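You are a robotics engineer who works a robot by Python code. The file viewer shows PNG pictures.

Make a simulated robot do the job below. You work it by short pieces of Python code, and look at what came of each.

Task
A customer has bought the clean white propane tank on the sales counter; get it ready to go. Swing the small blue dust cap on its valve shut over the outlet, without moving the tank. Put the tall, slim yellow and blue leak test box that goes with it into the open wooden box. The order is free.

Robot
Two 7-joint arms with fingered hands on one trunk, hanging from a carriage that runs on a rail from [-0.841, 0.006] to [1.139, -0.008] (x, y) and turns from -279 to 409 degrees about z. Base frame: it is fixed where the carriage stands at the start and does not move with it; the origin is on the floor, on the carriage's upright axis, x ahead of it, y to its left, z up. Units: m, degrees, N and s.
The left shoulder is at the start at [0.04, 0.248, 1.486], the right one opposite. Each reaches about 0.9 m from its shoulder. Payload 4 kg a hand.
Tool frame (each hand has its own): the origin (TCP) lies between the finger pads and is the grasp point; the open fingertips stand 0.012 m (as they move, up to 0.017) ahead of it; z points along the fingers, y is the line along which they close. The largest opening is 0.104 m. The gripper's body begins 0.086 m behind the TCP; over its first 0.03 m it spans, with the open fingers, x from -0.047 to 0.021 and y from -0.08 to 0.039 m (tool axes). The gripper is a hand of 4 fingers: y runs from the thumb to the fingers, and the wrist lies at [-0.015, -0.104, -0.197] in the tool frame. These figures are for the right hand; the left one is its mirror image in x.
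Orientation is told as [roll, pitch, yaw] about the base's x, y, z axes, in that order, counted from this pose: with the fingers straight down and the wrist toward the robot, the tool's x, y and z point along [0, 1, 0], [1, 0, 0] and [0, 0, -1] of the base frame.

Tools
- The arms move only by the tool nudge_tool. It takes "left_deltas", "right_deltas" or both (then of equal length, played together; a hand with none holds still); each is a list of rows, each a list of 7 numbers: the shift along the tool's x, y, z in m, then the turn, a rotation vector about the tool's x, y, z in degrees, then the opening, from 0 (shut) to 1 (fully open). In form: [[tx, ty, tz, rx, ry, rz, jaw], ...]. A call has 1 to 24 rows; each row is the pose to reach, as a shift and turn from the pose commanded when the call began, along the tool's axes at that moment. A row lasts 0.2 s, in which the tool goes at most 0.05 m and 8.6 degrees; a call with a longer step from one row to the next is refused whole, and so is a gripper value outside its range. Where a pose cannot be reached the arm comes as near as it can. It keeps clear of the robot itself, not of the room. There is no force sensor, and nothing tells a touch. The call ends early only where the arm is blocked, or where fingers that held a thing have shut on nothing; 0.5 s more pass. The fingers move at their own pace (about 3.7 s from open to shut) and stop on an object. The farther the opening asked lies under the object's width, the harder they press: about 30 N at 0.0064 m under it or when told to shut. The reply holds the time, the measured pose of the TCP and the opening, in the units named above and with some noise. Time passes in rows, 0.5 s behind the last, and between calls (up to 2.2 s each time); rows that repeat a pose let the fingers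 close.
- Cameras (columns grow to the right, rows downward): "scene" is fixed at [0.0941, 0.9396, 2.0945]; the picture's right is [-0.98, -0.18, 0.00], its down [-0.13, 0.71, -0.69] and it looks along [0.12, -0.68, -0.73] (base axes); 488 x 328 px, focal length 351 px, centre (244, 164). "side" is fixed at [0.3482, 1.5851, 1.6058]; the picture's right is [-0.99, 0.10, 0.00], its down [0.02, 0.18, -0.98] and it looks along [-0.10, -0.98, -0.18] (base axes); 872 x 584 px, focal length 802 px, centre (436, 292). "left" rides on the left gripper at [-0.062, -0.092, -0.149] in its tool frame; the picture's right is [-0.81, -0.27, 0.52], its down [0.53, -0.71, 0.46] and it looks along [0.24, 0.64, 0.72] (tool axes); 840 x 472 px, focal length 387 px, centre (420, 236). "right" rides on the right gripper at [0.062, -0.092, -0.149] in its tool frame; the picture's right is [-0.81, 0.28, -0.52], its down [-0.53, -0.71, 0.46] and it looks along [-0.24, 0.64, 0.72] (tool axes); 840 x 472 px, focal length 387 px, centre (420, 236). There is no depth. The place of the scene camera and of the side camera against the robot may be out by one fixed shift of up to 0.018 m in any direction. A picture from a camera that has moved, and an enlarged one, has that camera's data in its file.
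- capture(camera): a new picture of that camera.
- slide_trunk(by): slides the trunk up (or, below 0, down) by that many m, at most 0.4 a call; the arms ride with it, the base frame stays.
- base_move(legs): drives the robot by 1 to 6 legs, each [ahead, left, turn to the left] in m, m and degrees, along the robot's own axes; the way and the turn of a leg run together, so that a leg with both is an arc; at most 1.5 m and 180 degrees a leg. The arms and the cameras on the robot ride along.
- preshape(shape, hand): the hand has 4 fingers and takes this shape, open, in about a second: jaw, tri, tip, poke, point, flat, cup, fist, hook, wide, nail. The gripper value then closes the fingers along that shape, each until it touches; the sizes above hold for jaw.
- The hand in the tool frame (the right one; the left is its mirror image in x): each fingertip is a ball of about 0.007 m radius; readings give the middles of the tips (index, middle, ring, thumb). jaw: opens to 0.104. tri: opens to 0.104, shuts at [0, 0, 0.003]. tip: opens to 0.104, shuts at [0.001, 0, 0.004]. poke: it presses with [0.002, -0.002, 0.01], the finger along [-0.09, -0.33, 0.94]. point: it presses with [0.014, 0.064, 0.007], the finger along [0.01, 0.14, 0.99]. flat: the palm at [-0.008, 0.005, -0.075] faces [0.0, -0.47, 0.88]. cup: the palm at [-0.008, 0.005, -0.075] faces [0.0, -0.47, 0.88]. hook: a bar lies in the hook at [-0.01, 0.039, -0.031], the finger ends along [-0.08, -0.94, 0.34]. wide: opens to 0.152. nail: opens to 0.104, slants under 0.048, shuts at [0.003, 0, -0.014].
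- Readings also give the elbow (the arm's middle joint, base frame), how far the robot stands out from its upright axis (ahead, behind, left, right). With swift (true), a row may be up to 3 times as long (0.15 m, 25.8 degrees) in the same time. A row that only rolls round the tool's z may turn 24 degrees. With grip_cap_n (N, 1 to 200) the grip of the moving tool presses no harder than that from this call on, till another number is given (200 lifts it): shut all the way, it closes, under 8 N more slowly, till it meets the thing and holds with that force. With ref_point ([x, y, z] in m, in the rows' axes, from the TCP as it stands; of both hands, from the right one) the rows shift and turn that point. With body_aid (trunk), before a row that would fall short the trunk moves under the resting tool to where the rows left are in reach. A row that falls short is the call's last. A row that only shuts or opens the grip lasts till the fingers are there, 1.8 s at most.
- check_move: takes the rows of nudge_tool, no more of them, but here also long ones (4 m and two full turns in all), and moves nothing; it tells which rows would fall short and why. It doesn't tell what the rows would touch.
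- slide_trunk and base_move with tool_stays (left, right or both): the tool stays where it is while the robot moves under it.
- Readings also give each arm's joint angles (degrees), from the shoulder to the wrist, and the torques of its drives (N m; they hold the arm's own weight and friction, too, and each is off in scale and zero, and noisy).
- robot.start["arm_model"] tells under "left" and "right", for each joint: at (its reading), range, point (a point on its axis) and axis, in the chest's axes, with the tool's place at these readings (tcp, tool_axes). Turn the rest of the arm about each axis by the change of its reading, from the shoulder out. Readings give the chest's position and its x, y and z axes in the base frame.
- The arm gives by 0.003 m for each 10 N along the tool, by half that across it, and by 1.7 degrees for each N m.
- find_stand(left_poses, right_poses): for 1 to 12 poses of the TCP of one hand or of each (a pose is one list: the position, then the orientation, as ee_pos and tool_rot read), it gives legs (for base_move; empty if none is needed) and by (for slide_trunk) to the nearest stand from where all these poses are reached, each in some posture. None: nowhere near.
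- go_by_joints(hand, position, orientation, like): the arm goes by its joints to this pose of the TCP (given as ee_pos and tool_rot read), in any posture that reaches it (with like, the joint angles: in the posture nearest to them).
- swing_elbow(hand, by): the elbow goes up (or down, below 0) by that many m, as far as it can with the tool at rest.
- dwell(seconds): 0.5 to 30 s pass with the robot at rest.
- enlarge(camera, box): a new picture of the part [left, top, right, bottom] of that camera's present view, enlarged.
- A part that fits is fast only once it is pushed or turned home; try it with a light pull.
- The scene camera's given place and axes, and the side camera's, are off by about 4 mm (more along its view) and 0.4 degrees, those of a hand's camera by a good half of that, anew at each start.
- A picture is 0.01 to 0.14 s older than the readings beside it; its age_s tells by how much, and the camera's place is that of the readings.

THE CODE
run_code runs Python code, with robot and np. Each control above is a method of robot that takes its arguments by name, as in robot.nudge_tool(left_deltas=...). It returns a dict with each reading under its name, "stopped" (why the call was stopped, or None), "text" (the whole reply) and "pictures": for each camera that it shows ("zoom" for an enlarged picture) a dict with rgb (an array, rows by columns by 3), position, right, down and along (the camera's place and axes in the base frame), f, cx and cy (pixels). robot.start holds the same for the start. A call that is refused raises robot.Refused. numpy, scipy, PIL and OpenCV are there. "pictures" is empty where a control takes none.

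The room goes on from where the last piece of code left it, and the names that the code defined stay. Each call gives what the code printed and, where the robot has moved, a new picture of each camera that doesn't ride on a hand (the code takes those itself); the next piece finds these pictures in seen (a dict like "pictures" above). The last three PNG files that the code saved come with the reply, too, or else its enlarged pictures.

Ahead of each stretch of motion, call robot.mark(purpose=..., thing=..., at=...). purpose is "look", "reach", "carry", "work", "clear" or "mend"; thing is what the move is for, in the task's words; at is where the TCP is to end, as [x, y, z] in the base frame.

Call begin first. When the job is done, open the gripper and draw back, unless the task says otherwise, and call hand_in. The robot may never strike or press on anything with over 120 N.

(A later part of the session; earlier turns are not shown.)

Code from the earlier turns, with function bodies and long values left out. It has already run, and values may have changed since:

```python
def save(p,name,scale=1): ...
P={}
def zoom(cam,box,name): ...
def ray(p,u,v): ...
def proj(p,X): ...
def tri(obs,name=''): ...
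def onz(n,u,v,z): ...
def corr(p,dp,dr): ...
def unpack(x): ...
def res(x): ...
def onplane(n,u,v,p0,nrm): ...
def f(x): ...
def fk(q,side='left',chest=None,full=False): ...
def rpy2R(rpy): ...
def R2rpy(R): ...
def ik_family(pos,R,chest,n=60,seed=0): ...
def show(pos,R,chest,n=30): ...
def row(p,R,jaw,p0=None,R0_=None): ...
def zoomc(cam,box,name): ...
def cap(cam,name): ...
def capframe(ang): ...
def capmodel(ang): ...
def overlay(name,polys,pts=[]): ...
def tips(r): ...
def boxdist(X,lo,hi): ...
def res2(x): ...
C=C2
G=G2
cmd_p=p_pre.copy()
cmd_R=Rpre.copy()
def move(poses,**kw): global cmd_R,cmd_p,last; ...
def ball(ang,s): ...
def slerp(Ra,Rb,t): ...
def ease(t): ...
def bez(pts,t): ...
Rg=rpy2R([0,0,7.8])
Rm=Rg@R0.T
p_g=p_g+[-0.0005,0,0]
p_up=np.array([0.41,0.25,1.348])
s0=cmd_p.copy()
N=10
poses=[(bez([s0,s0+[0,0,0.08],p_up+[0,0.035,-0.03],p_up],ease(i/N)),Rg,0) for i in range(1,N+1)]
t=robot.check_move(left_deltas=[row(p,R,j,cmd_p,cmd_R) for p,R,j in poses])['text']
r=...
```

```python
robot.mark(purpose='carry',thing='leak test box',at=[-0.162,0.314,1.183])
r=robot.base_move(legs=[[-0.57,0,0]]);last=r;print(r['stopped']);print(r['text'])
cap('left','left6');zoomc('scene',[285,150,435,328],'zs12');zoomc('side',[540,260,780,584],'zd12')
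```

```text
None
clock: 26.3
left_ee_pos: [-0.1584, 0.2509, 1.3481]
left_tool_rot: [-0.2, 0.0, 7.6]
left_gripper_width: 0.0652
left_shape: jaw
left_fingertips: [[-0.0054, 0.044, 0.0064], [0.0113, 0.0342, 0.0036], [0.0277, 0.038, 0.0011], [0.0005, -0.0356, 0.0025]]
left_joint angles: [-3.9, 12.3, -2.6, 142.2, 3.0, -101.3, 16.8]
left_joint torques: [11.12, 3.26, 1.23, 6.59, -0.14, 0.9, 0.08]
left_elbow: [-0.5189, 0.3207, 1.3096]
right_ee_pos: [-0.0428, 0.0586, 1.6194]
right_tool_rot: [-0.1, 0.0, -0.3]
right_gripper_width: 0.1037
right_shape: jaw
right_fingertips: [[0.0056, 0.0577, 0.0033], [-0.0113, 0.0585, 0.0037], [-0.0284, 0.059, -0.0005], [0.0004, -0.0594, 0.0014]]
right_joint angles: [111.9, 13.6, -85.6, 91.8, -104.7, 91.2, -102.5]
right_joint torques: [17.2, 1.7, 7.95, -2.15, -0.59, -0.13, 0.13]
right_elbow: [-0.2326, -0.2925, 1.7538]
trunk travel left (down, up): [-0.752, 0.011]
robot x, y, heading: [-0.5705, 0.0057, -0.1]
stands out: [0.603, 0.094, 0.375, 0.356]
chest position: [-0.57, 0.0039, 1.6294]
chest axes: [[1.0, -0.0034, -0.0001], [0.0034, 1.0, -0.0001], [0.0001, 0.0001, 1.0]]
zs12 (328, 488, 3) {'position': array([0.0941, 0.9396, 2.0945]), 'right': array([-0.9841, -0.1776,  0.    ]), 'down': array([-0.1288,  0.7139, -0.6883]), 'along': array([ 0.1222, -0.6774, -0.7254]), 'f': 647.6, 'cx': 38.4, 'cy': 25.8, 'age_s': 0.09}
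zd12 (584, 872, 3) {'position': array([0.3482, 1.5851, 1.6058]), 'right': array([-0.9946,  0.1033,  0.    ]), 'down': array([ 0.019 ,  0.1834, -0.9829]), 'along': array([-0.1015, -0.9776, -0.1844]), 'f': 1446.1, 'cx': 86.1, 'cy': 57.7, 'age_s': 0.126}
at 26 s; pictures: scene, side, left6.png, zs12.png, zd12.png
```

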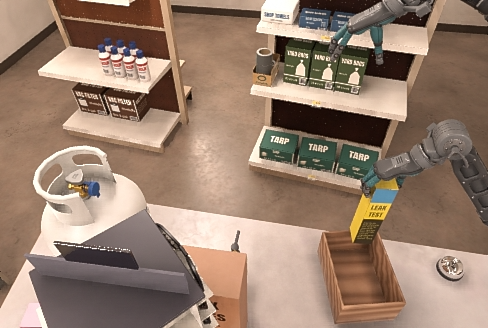

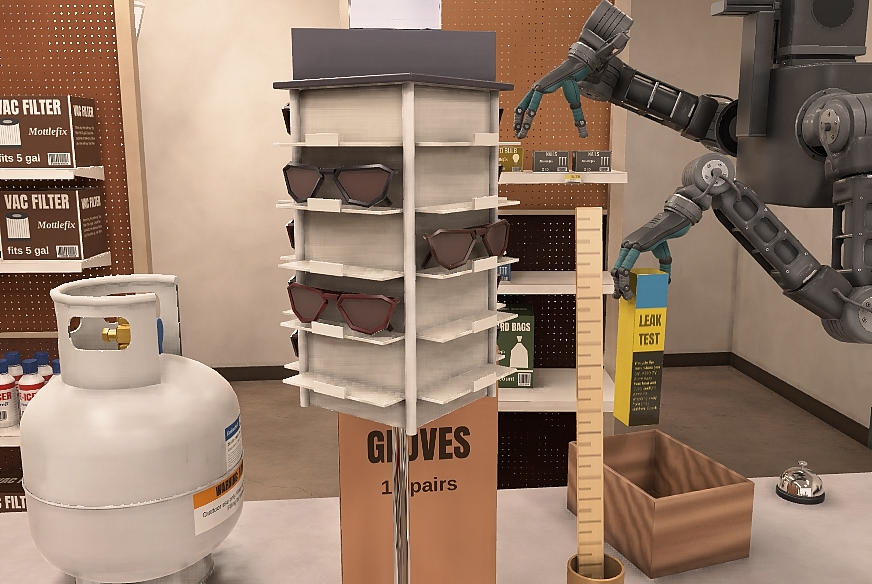

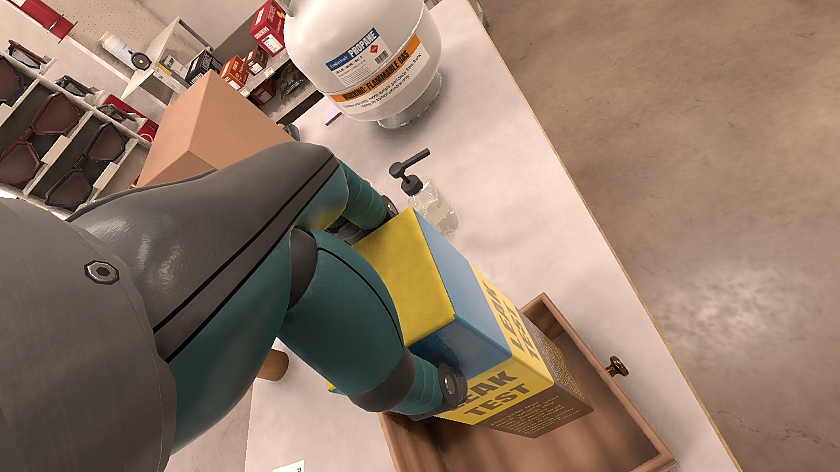

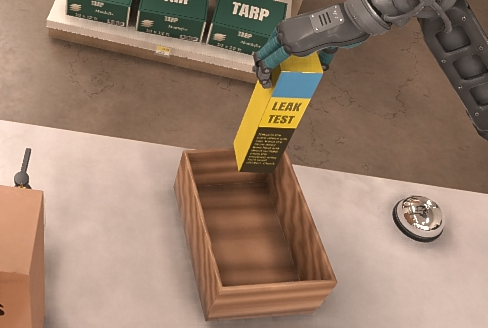

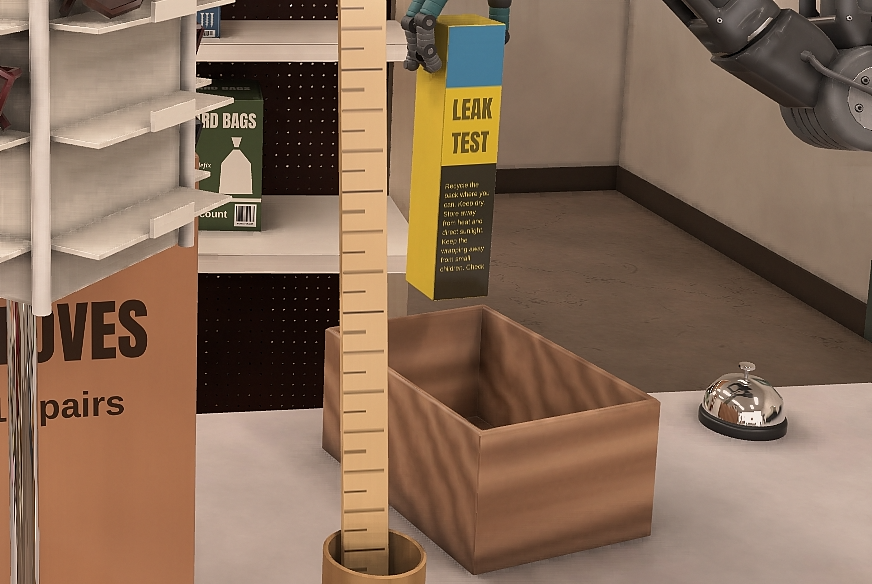

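```python
tri([('zsw',252,96),('zdw',396,272)],'floor corner');print(G['W2'])
tri([('zsw',275,44),('zdw',405,69)],'inner top')
Dt=tri([('zs12',277,71),('zd12',449,26)],'D');Ct=tri([('zs12',323,73),('zd12',505,25)],'C')
Db=tri([('zs12',240,170),('zd12',434,300)],'Db');Cb=tri([('zs12',274,172),('zd12',488,295)],'Cb');Ab=tri([('zs12',234,141),('zd12',407,283)],'Ab')
print(Dt-Db,Ct-Cb)
P['left6']=corr(P['left6'],Rm@C['L'][0],Rm@C['L'][1])
print(onz('left6',412,208,1.383),onz('left6',455,317,1.383),onz('left6',594,409,1.114),onz('left6',534,438,1.114))
print('W1,W2',onz('left6',544,291,1.069),onz('left6',677,459,1.069))
zoomc('side',[630,470,700,520],'zd13');zoomc('scene',[320,225,390,275],'zs13');zoomc('side',[600,255,690,435],'zd14')
```

```text
floor corner [-0.2232  0.1889  0.9462] res mm [np.float64(0.3), np.float64(0.3)]
[-0.2253  0.1833  1.0688]
inner top [-0.2199  0.1935  1.0698] res mm [np.float64(0.2), np.float64(0.2)]
D [-0.1301  0.2914  1.3851] res mm [np.float64(3.4), np.float64(3.4)]
C [-0.1917  0.2808  1.3829] res mm [np.float64(0.6), np.float64(0.6)]
Db [-0.1337  0.2843  1.1146] res mm [np.float64(0.2), np.float64(0.2)]
Cb [-0.1904  0.2785  1.1152] res mm [np.float64(0.0), np.float64(0.0)]
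Ab [-0.1265  0.2235  1.1109] res mm [np.float64(0.9), np.float64(0.9)]
[0.0035 0.007  0.2705] [-0.0012  0.0023  0.2677]
[-0.13    0.2321  1.383 ] [-0.1863  0.2246  1.383 ] [-0.1809  0.2257  1.114 ] [-0.1896  0.2838  1.114 ]
W1,W2 [-0.0421  0.2317  1.069 ] [-0.2263  0.1843  1.069 ]
zd13 (584, 872, 3) {'position': array([0.3482, 1.5851, 1.6058]), 'right': array([-0.9946,  0.1033,  0.    ]), 'down': array([ 0.019 ,  0.1834, -0.9829]), 'along': array([-0.1015, -0.9776, -0.1844]), 'f': 9370.4, 'cx': -2238.7, 'cy': -2079.0, 'age_s': 0.126}
zs13 (328, 488, 3) {'position': array([0.0941, 0.9396, 2.0945]), 'right': array([-0.9841, -0.1776,  0.    ]), 'down': array([-0.1288,  0.7139, -0.6883]), 'along': array([ 0.1222, -0.6774, -0.7254]), 'f': 2305.3, 'cx': -484.2, 'cy': -400.2, 'age_s': 0.09}
zd14 (584, 872, 3) {'position': array([0.3482, 1.5851, 1.6058]), 'right': array([-0.9946,  0.1033,  0.    ]), 'down': array([ 0.019 ,  0.1834, -0.9829]), 'along': array([-0.1015, -0.9776, -0.1844]), 'f': 2602.9, 'cx': -242.1, 'cy': 120.0, 'age_s': 0.126}
at 26 s; pictures: zd13.png, zs13.png, zd14.png
```

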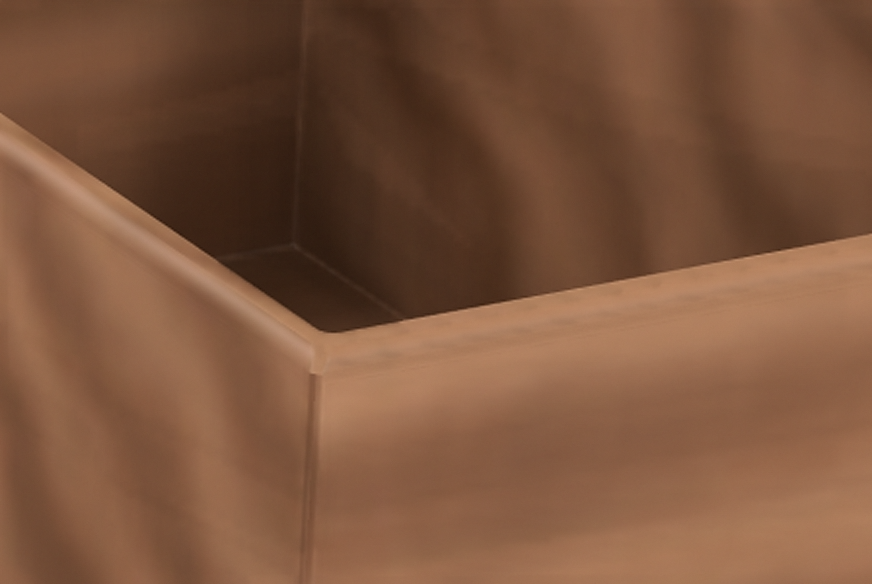

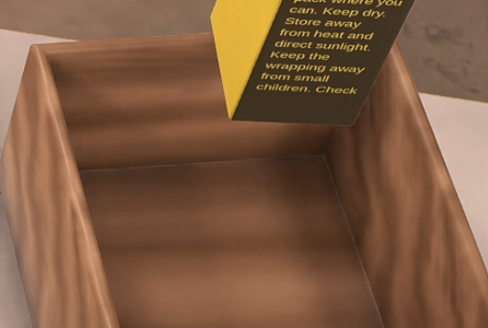

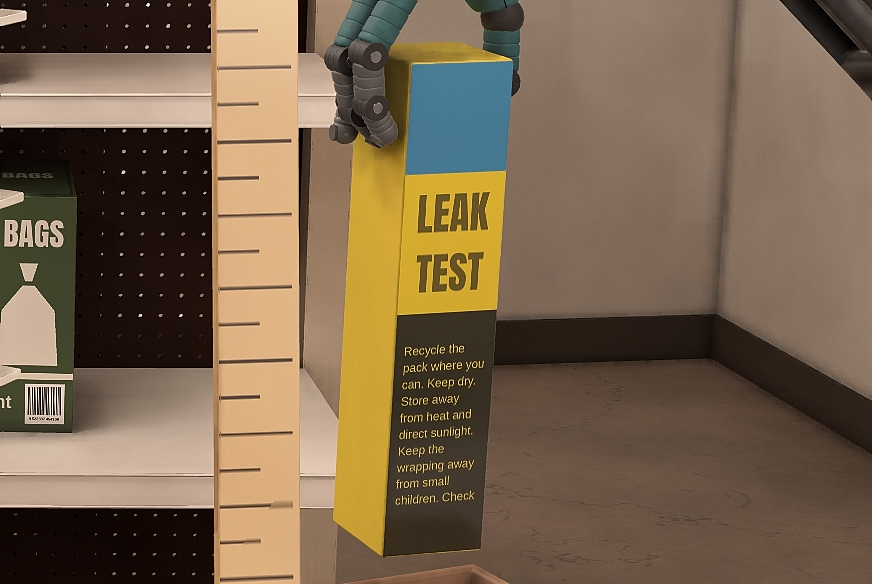

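```python
cmd_p=np.array([-0.1588,0.252,1.348]);cmd_R=rpy2R([0,0,7.6])
p_pl=np.array([-0.1635,0.322,1.1805]);Rpl=rpy2R([0,0,14])
robot.mark(purpose='carry',thing='leak test box',at=[float(v) for v in p_pl])
s0=cmd_p.copy();Ra=cmd_R.copy();N=13
poses=[]
for i in range(1,N+1):
    t=1-(1-ease(i/N))**1.35
    poses.append((bez([s0,s0+[-0.004,0.07,-0.005],p_pl+[0,0,0.1],p_pl],t),slerp(Ra,Rpl,t/0.7),0))
print(np.array([p for p,_,_ in poses]))
t=robot.check_move(left_deltas=[row(p,R,j,cmd_p,cmd_R) for p,R,j in poses])['text'];print(t)
if t.startswith('every'):
    r=move(poses)
    cap('left','left7');zoomc('scene',[305,205,435,328],'zs15');zoomc('side',[560,340,780,584],'zd15')
```

```text
[[-0.1591  0.2567  1.3476]
 [-0.1598  0.2684  1.3455]
 [-0.1606  0.2831  1.34  ]
 [-0.1615  0.2972  1.3294]
 [-0.1623  0.3082  1.3131]
 [-0.1628  0.3154  1.2917]
 [-0.1632  0.3194  1.2671]
 [-0.1634  0.3212  1.2418]
 [-0.1635  0.3218  1.2187]
 [-0.1635  0.322   1.2001]
 [-0.1635  0.322   1.1877]
 [-0.1635  0.322   1.1817]
 [-0.1635  0.322   1.1805]]
every row is in reach
left fingertips at the last pose, as now bent (base frame): [[-0.119, 0.325, 1.173], [-0.133, 0.34, 1.176], [-0.133, 0.357, 1.179], [-0.198, 0.313, 1.177]]
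stopped None aim [-0.1635  0.322   1.1805] [ 0.  0. 14.]
clock: 29.2
left_ee_pos: [-0.1622, 0.321, 1.1812]
left_tool_rot: [-0.1, -0.2, 14.0]
left_gripper_width: 0.0651
left_shape: jaw
left_fingertips: [[-0.006, 0.0436, 0.0075], [0.0113, 0.0342, 0.0036], [0.0277, 0.038, 0.0011], [0.0005, -0.0356, 0.0025]]
left_joint angles: [-21.5, 13.7, 4.5, 125.0, 2.9, -68.2, 19.5]
left_joint torques: [3.27, 6.04, 1.8, 6.68, -0.17, 0.38, -0.04]
left_elbow: [-0.6191, 0.3303, 1.3251]
left joints allow a turn about the tool's z of: [230.0, -50.0]
trunk travel left (down, up): [-0.752, 0.011]
robot x, y, heading: [-0.571, 0.0057, -0.1]
stands out: [0.603, 0.107, 0.387, 0.356]
chest position: [-0.5703, 0.0039, 1.629]
chest axes: [[1.0, -0.0034, 0.0002], [0.0034, 1.0, 0.0], [-0.0002, 0.0, 1.0]]
zs15 (328, 488, 3) {'position': array([0.0941, 0.9396, 2.0945]), 'right': array([-0.9841, -0.1776,  0.    ]), 'down': array([-0.1288,  0.7139, -0.6883]), 'along': array([ 0.1222, -0.6774, -0.7254]), 'f': 937.1, 'cx': -92.0, 'cy': -109.3, 'age_s': 0.083}
zd15 (584, 872, 3) {'position': array([0.3482, 1.5851, 1.6058]), 'right': array([-0.9946,  0.1033,  0.    ]), 'down': array([ 0.019 ,  0.1834, -0.9829]), 'along': array([-0.1015, -0.9776, -0.1844]), 'f': 1920.2, 'cx': -124.1, 'cy': -114.9, 'age_s': 0.118}
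at 29 s; pictures: scene, side, left7.png, zs15.png, zd15.png
```

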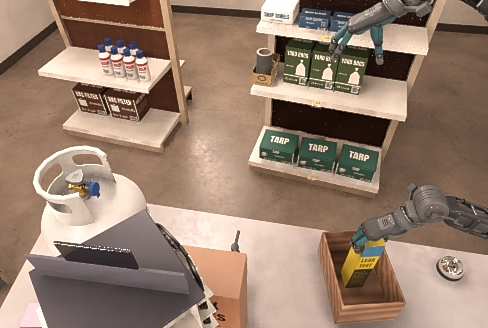

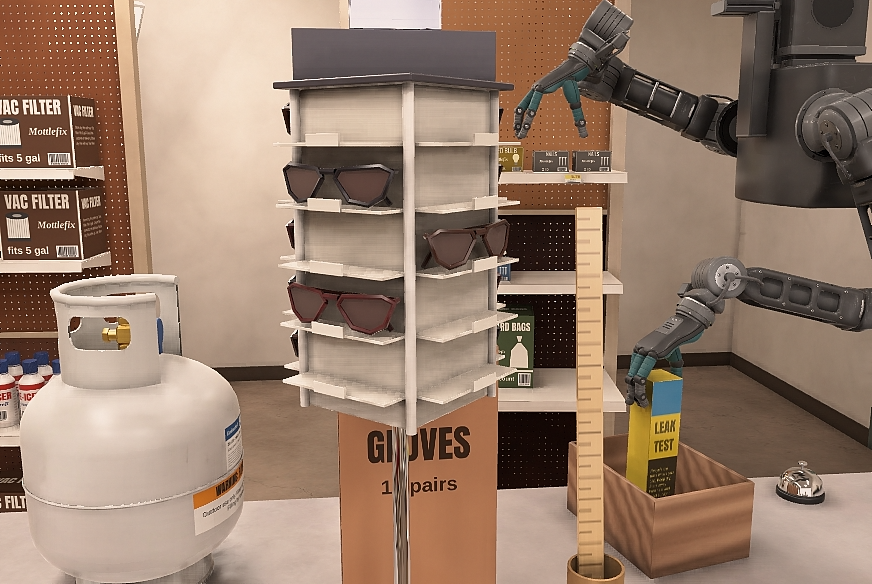

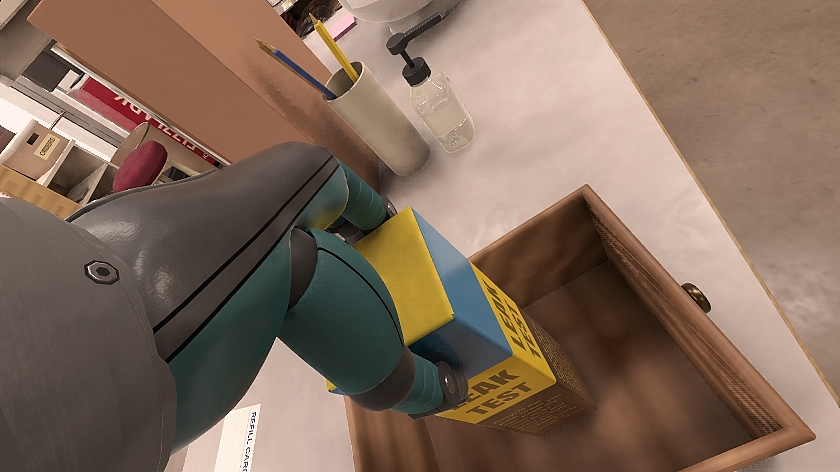

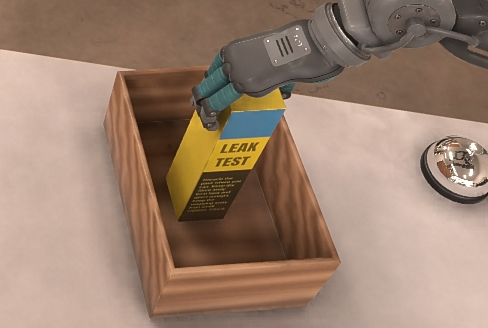

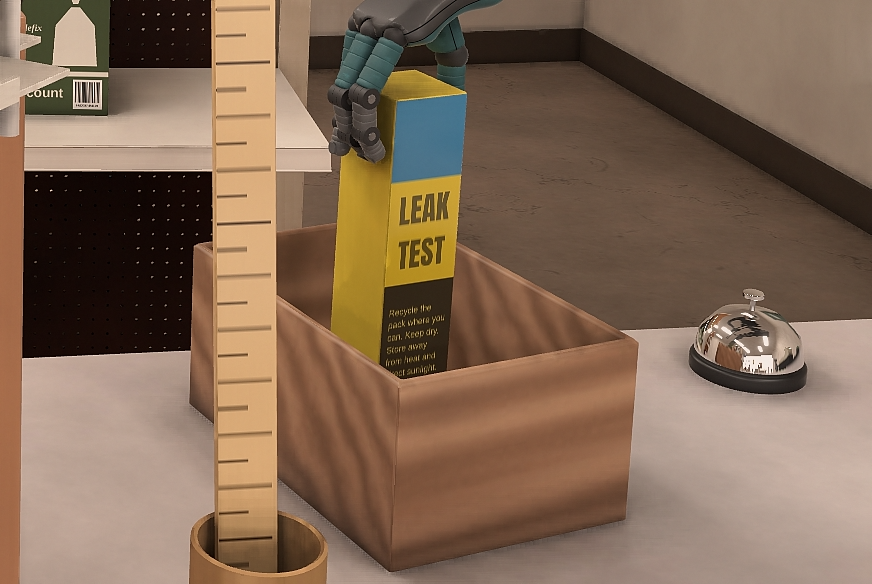

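```python
p_cl=p_pl+[0,0,0.15]
robot.mark(purpose='clear',thing='leak test box',at=[float(v) for v in p_cl])
N=7
poses=[(p_pl,Rpl,1)]+[(p_pl+(p_cl-p_pl)*ease(i/N),Rpl,1) for i in range(1,N+1)]
r=move(poses)
zoomc('side',[540,250,780,584],'zd16');zoomc('scene',[55,160,115,205],'zs16');cap('left','left8')
```

```text
stopped None aim [-0.1635  0.322   1.3305] [ 0.  0. 14.]
clock: 32.2
left_ee_pos: [-0.1643, 0.3232, 1.3305]
left_tool_rot: [-0.1, -0.2, 14.0]
left_gripper_width: 0.101
left_shape: jaw
left_fingertips: [[-0.0068, 0.0577, 0.003], [0.011, 0.059, 0.0038], [0.027, 0.0592, 0.0005], [0.0, -0.0601, 0.0005]]
left_joint angles: [-9.9, 17.2, 8.9, 140.7, 9.9, -95.7, 18.5]
left_joint torques: [8.23, 7.0, 2.04, 6.06, -0.05, 0.59, 0.04]
left_elbow: [-0.5539, 0.3521, 1.3225]
left joints allow a turn about the tool's z of: [240.0, -70.0]
trunk travel left (down, up): [-0.752, 0.011]
robot x, y, heading: [-0.571, 0.0057, -0.1]
stands out: [0.603, 0.094, 0.414, 0.356]
chest position: [-0.5704, 0.004, 1.629]
chest axes: [[1.0, -0.0034, 0.0], [0.0034, 1.0, 0.0], [0.0, 0.0, 1.0]]
zd16 (584, 872, 3) {'position': array([0.3482, 1.5851, 1.6058]), 'right': array([-0.9946,  0.1033,  0.    ]), 'down': array([ 0.019 ,  0.1834, -0.9829]), 'along': array([-0.1015, -0.9776, -0.1844]), 'f': 1402.8, 'cx': 109.7, 'cy': 73.4, 'age_s': 0.121}
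zs16 (328, 488, 3) {'position': array([0.0941, 0.9396, 2.0945]), 'right': array([-0.9841, -0.1776,  0.    ]), 'down': array([-0.1288,  0.7139, -0.6883]), 'along': array([ 0.1222, -0.6774, -0.7254]), 'f': 2561.5, 'cx': 1402.9, 'cy': 29.2, 'age_s': 0.085}
at 32 s; pictures: scene, side, zd16.png, zs16.png, left8.png
```

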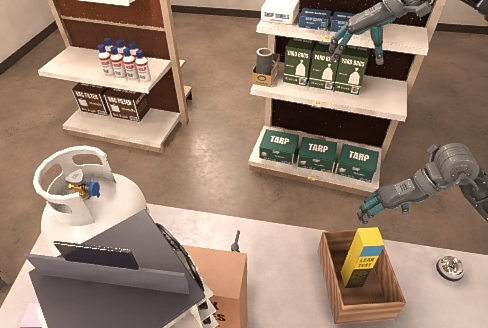

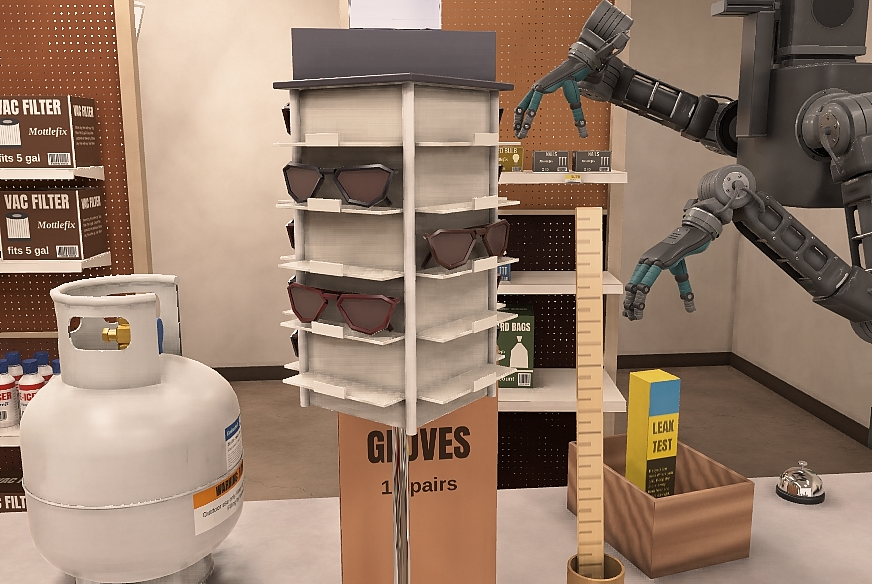

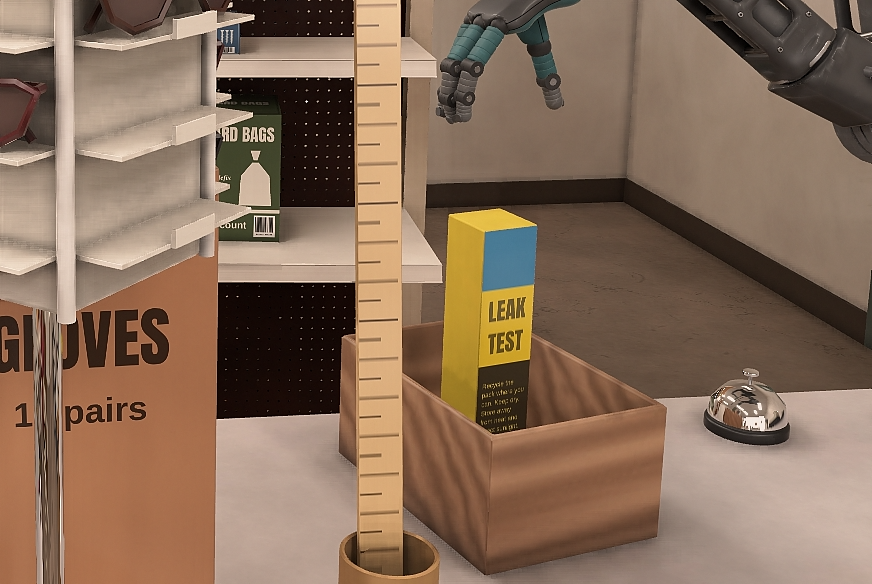

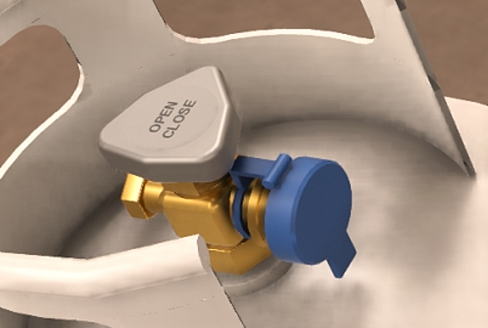

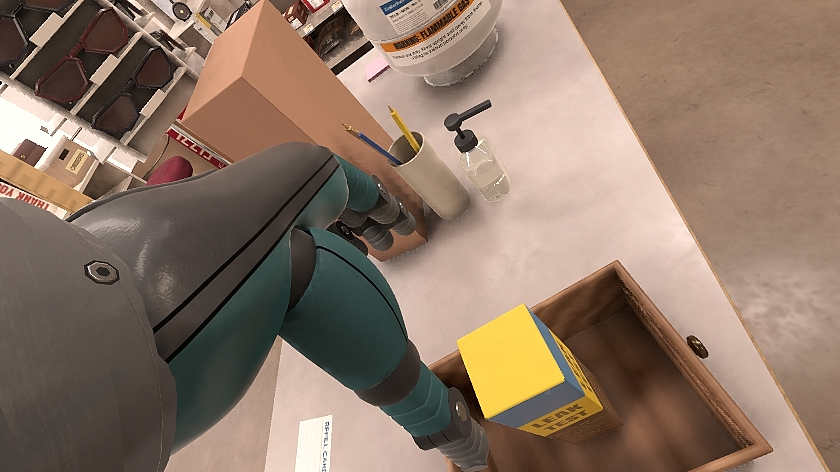

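Request:
hand_in()

```text
Handed in.
```

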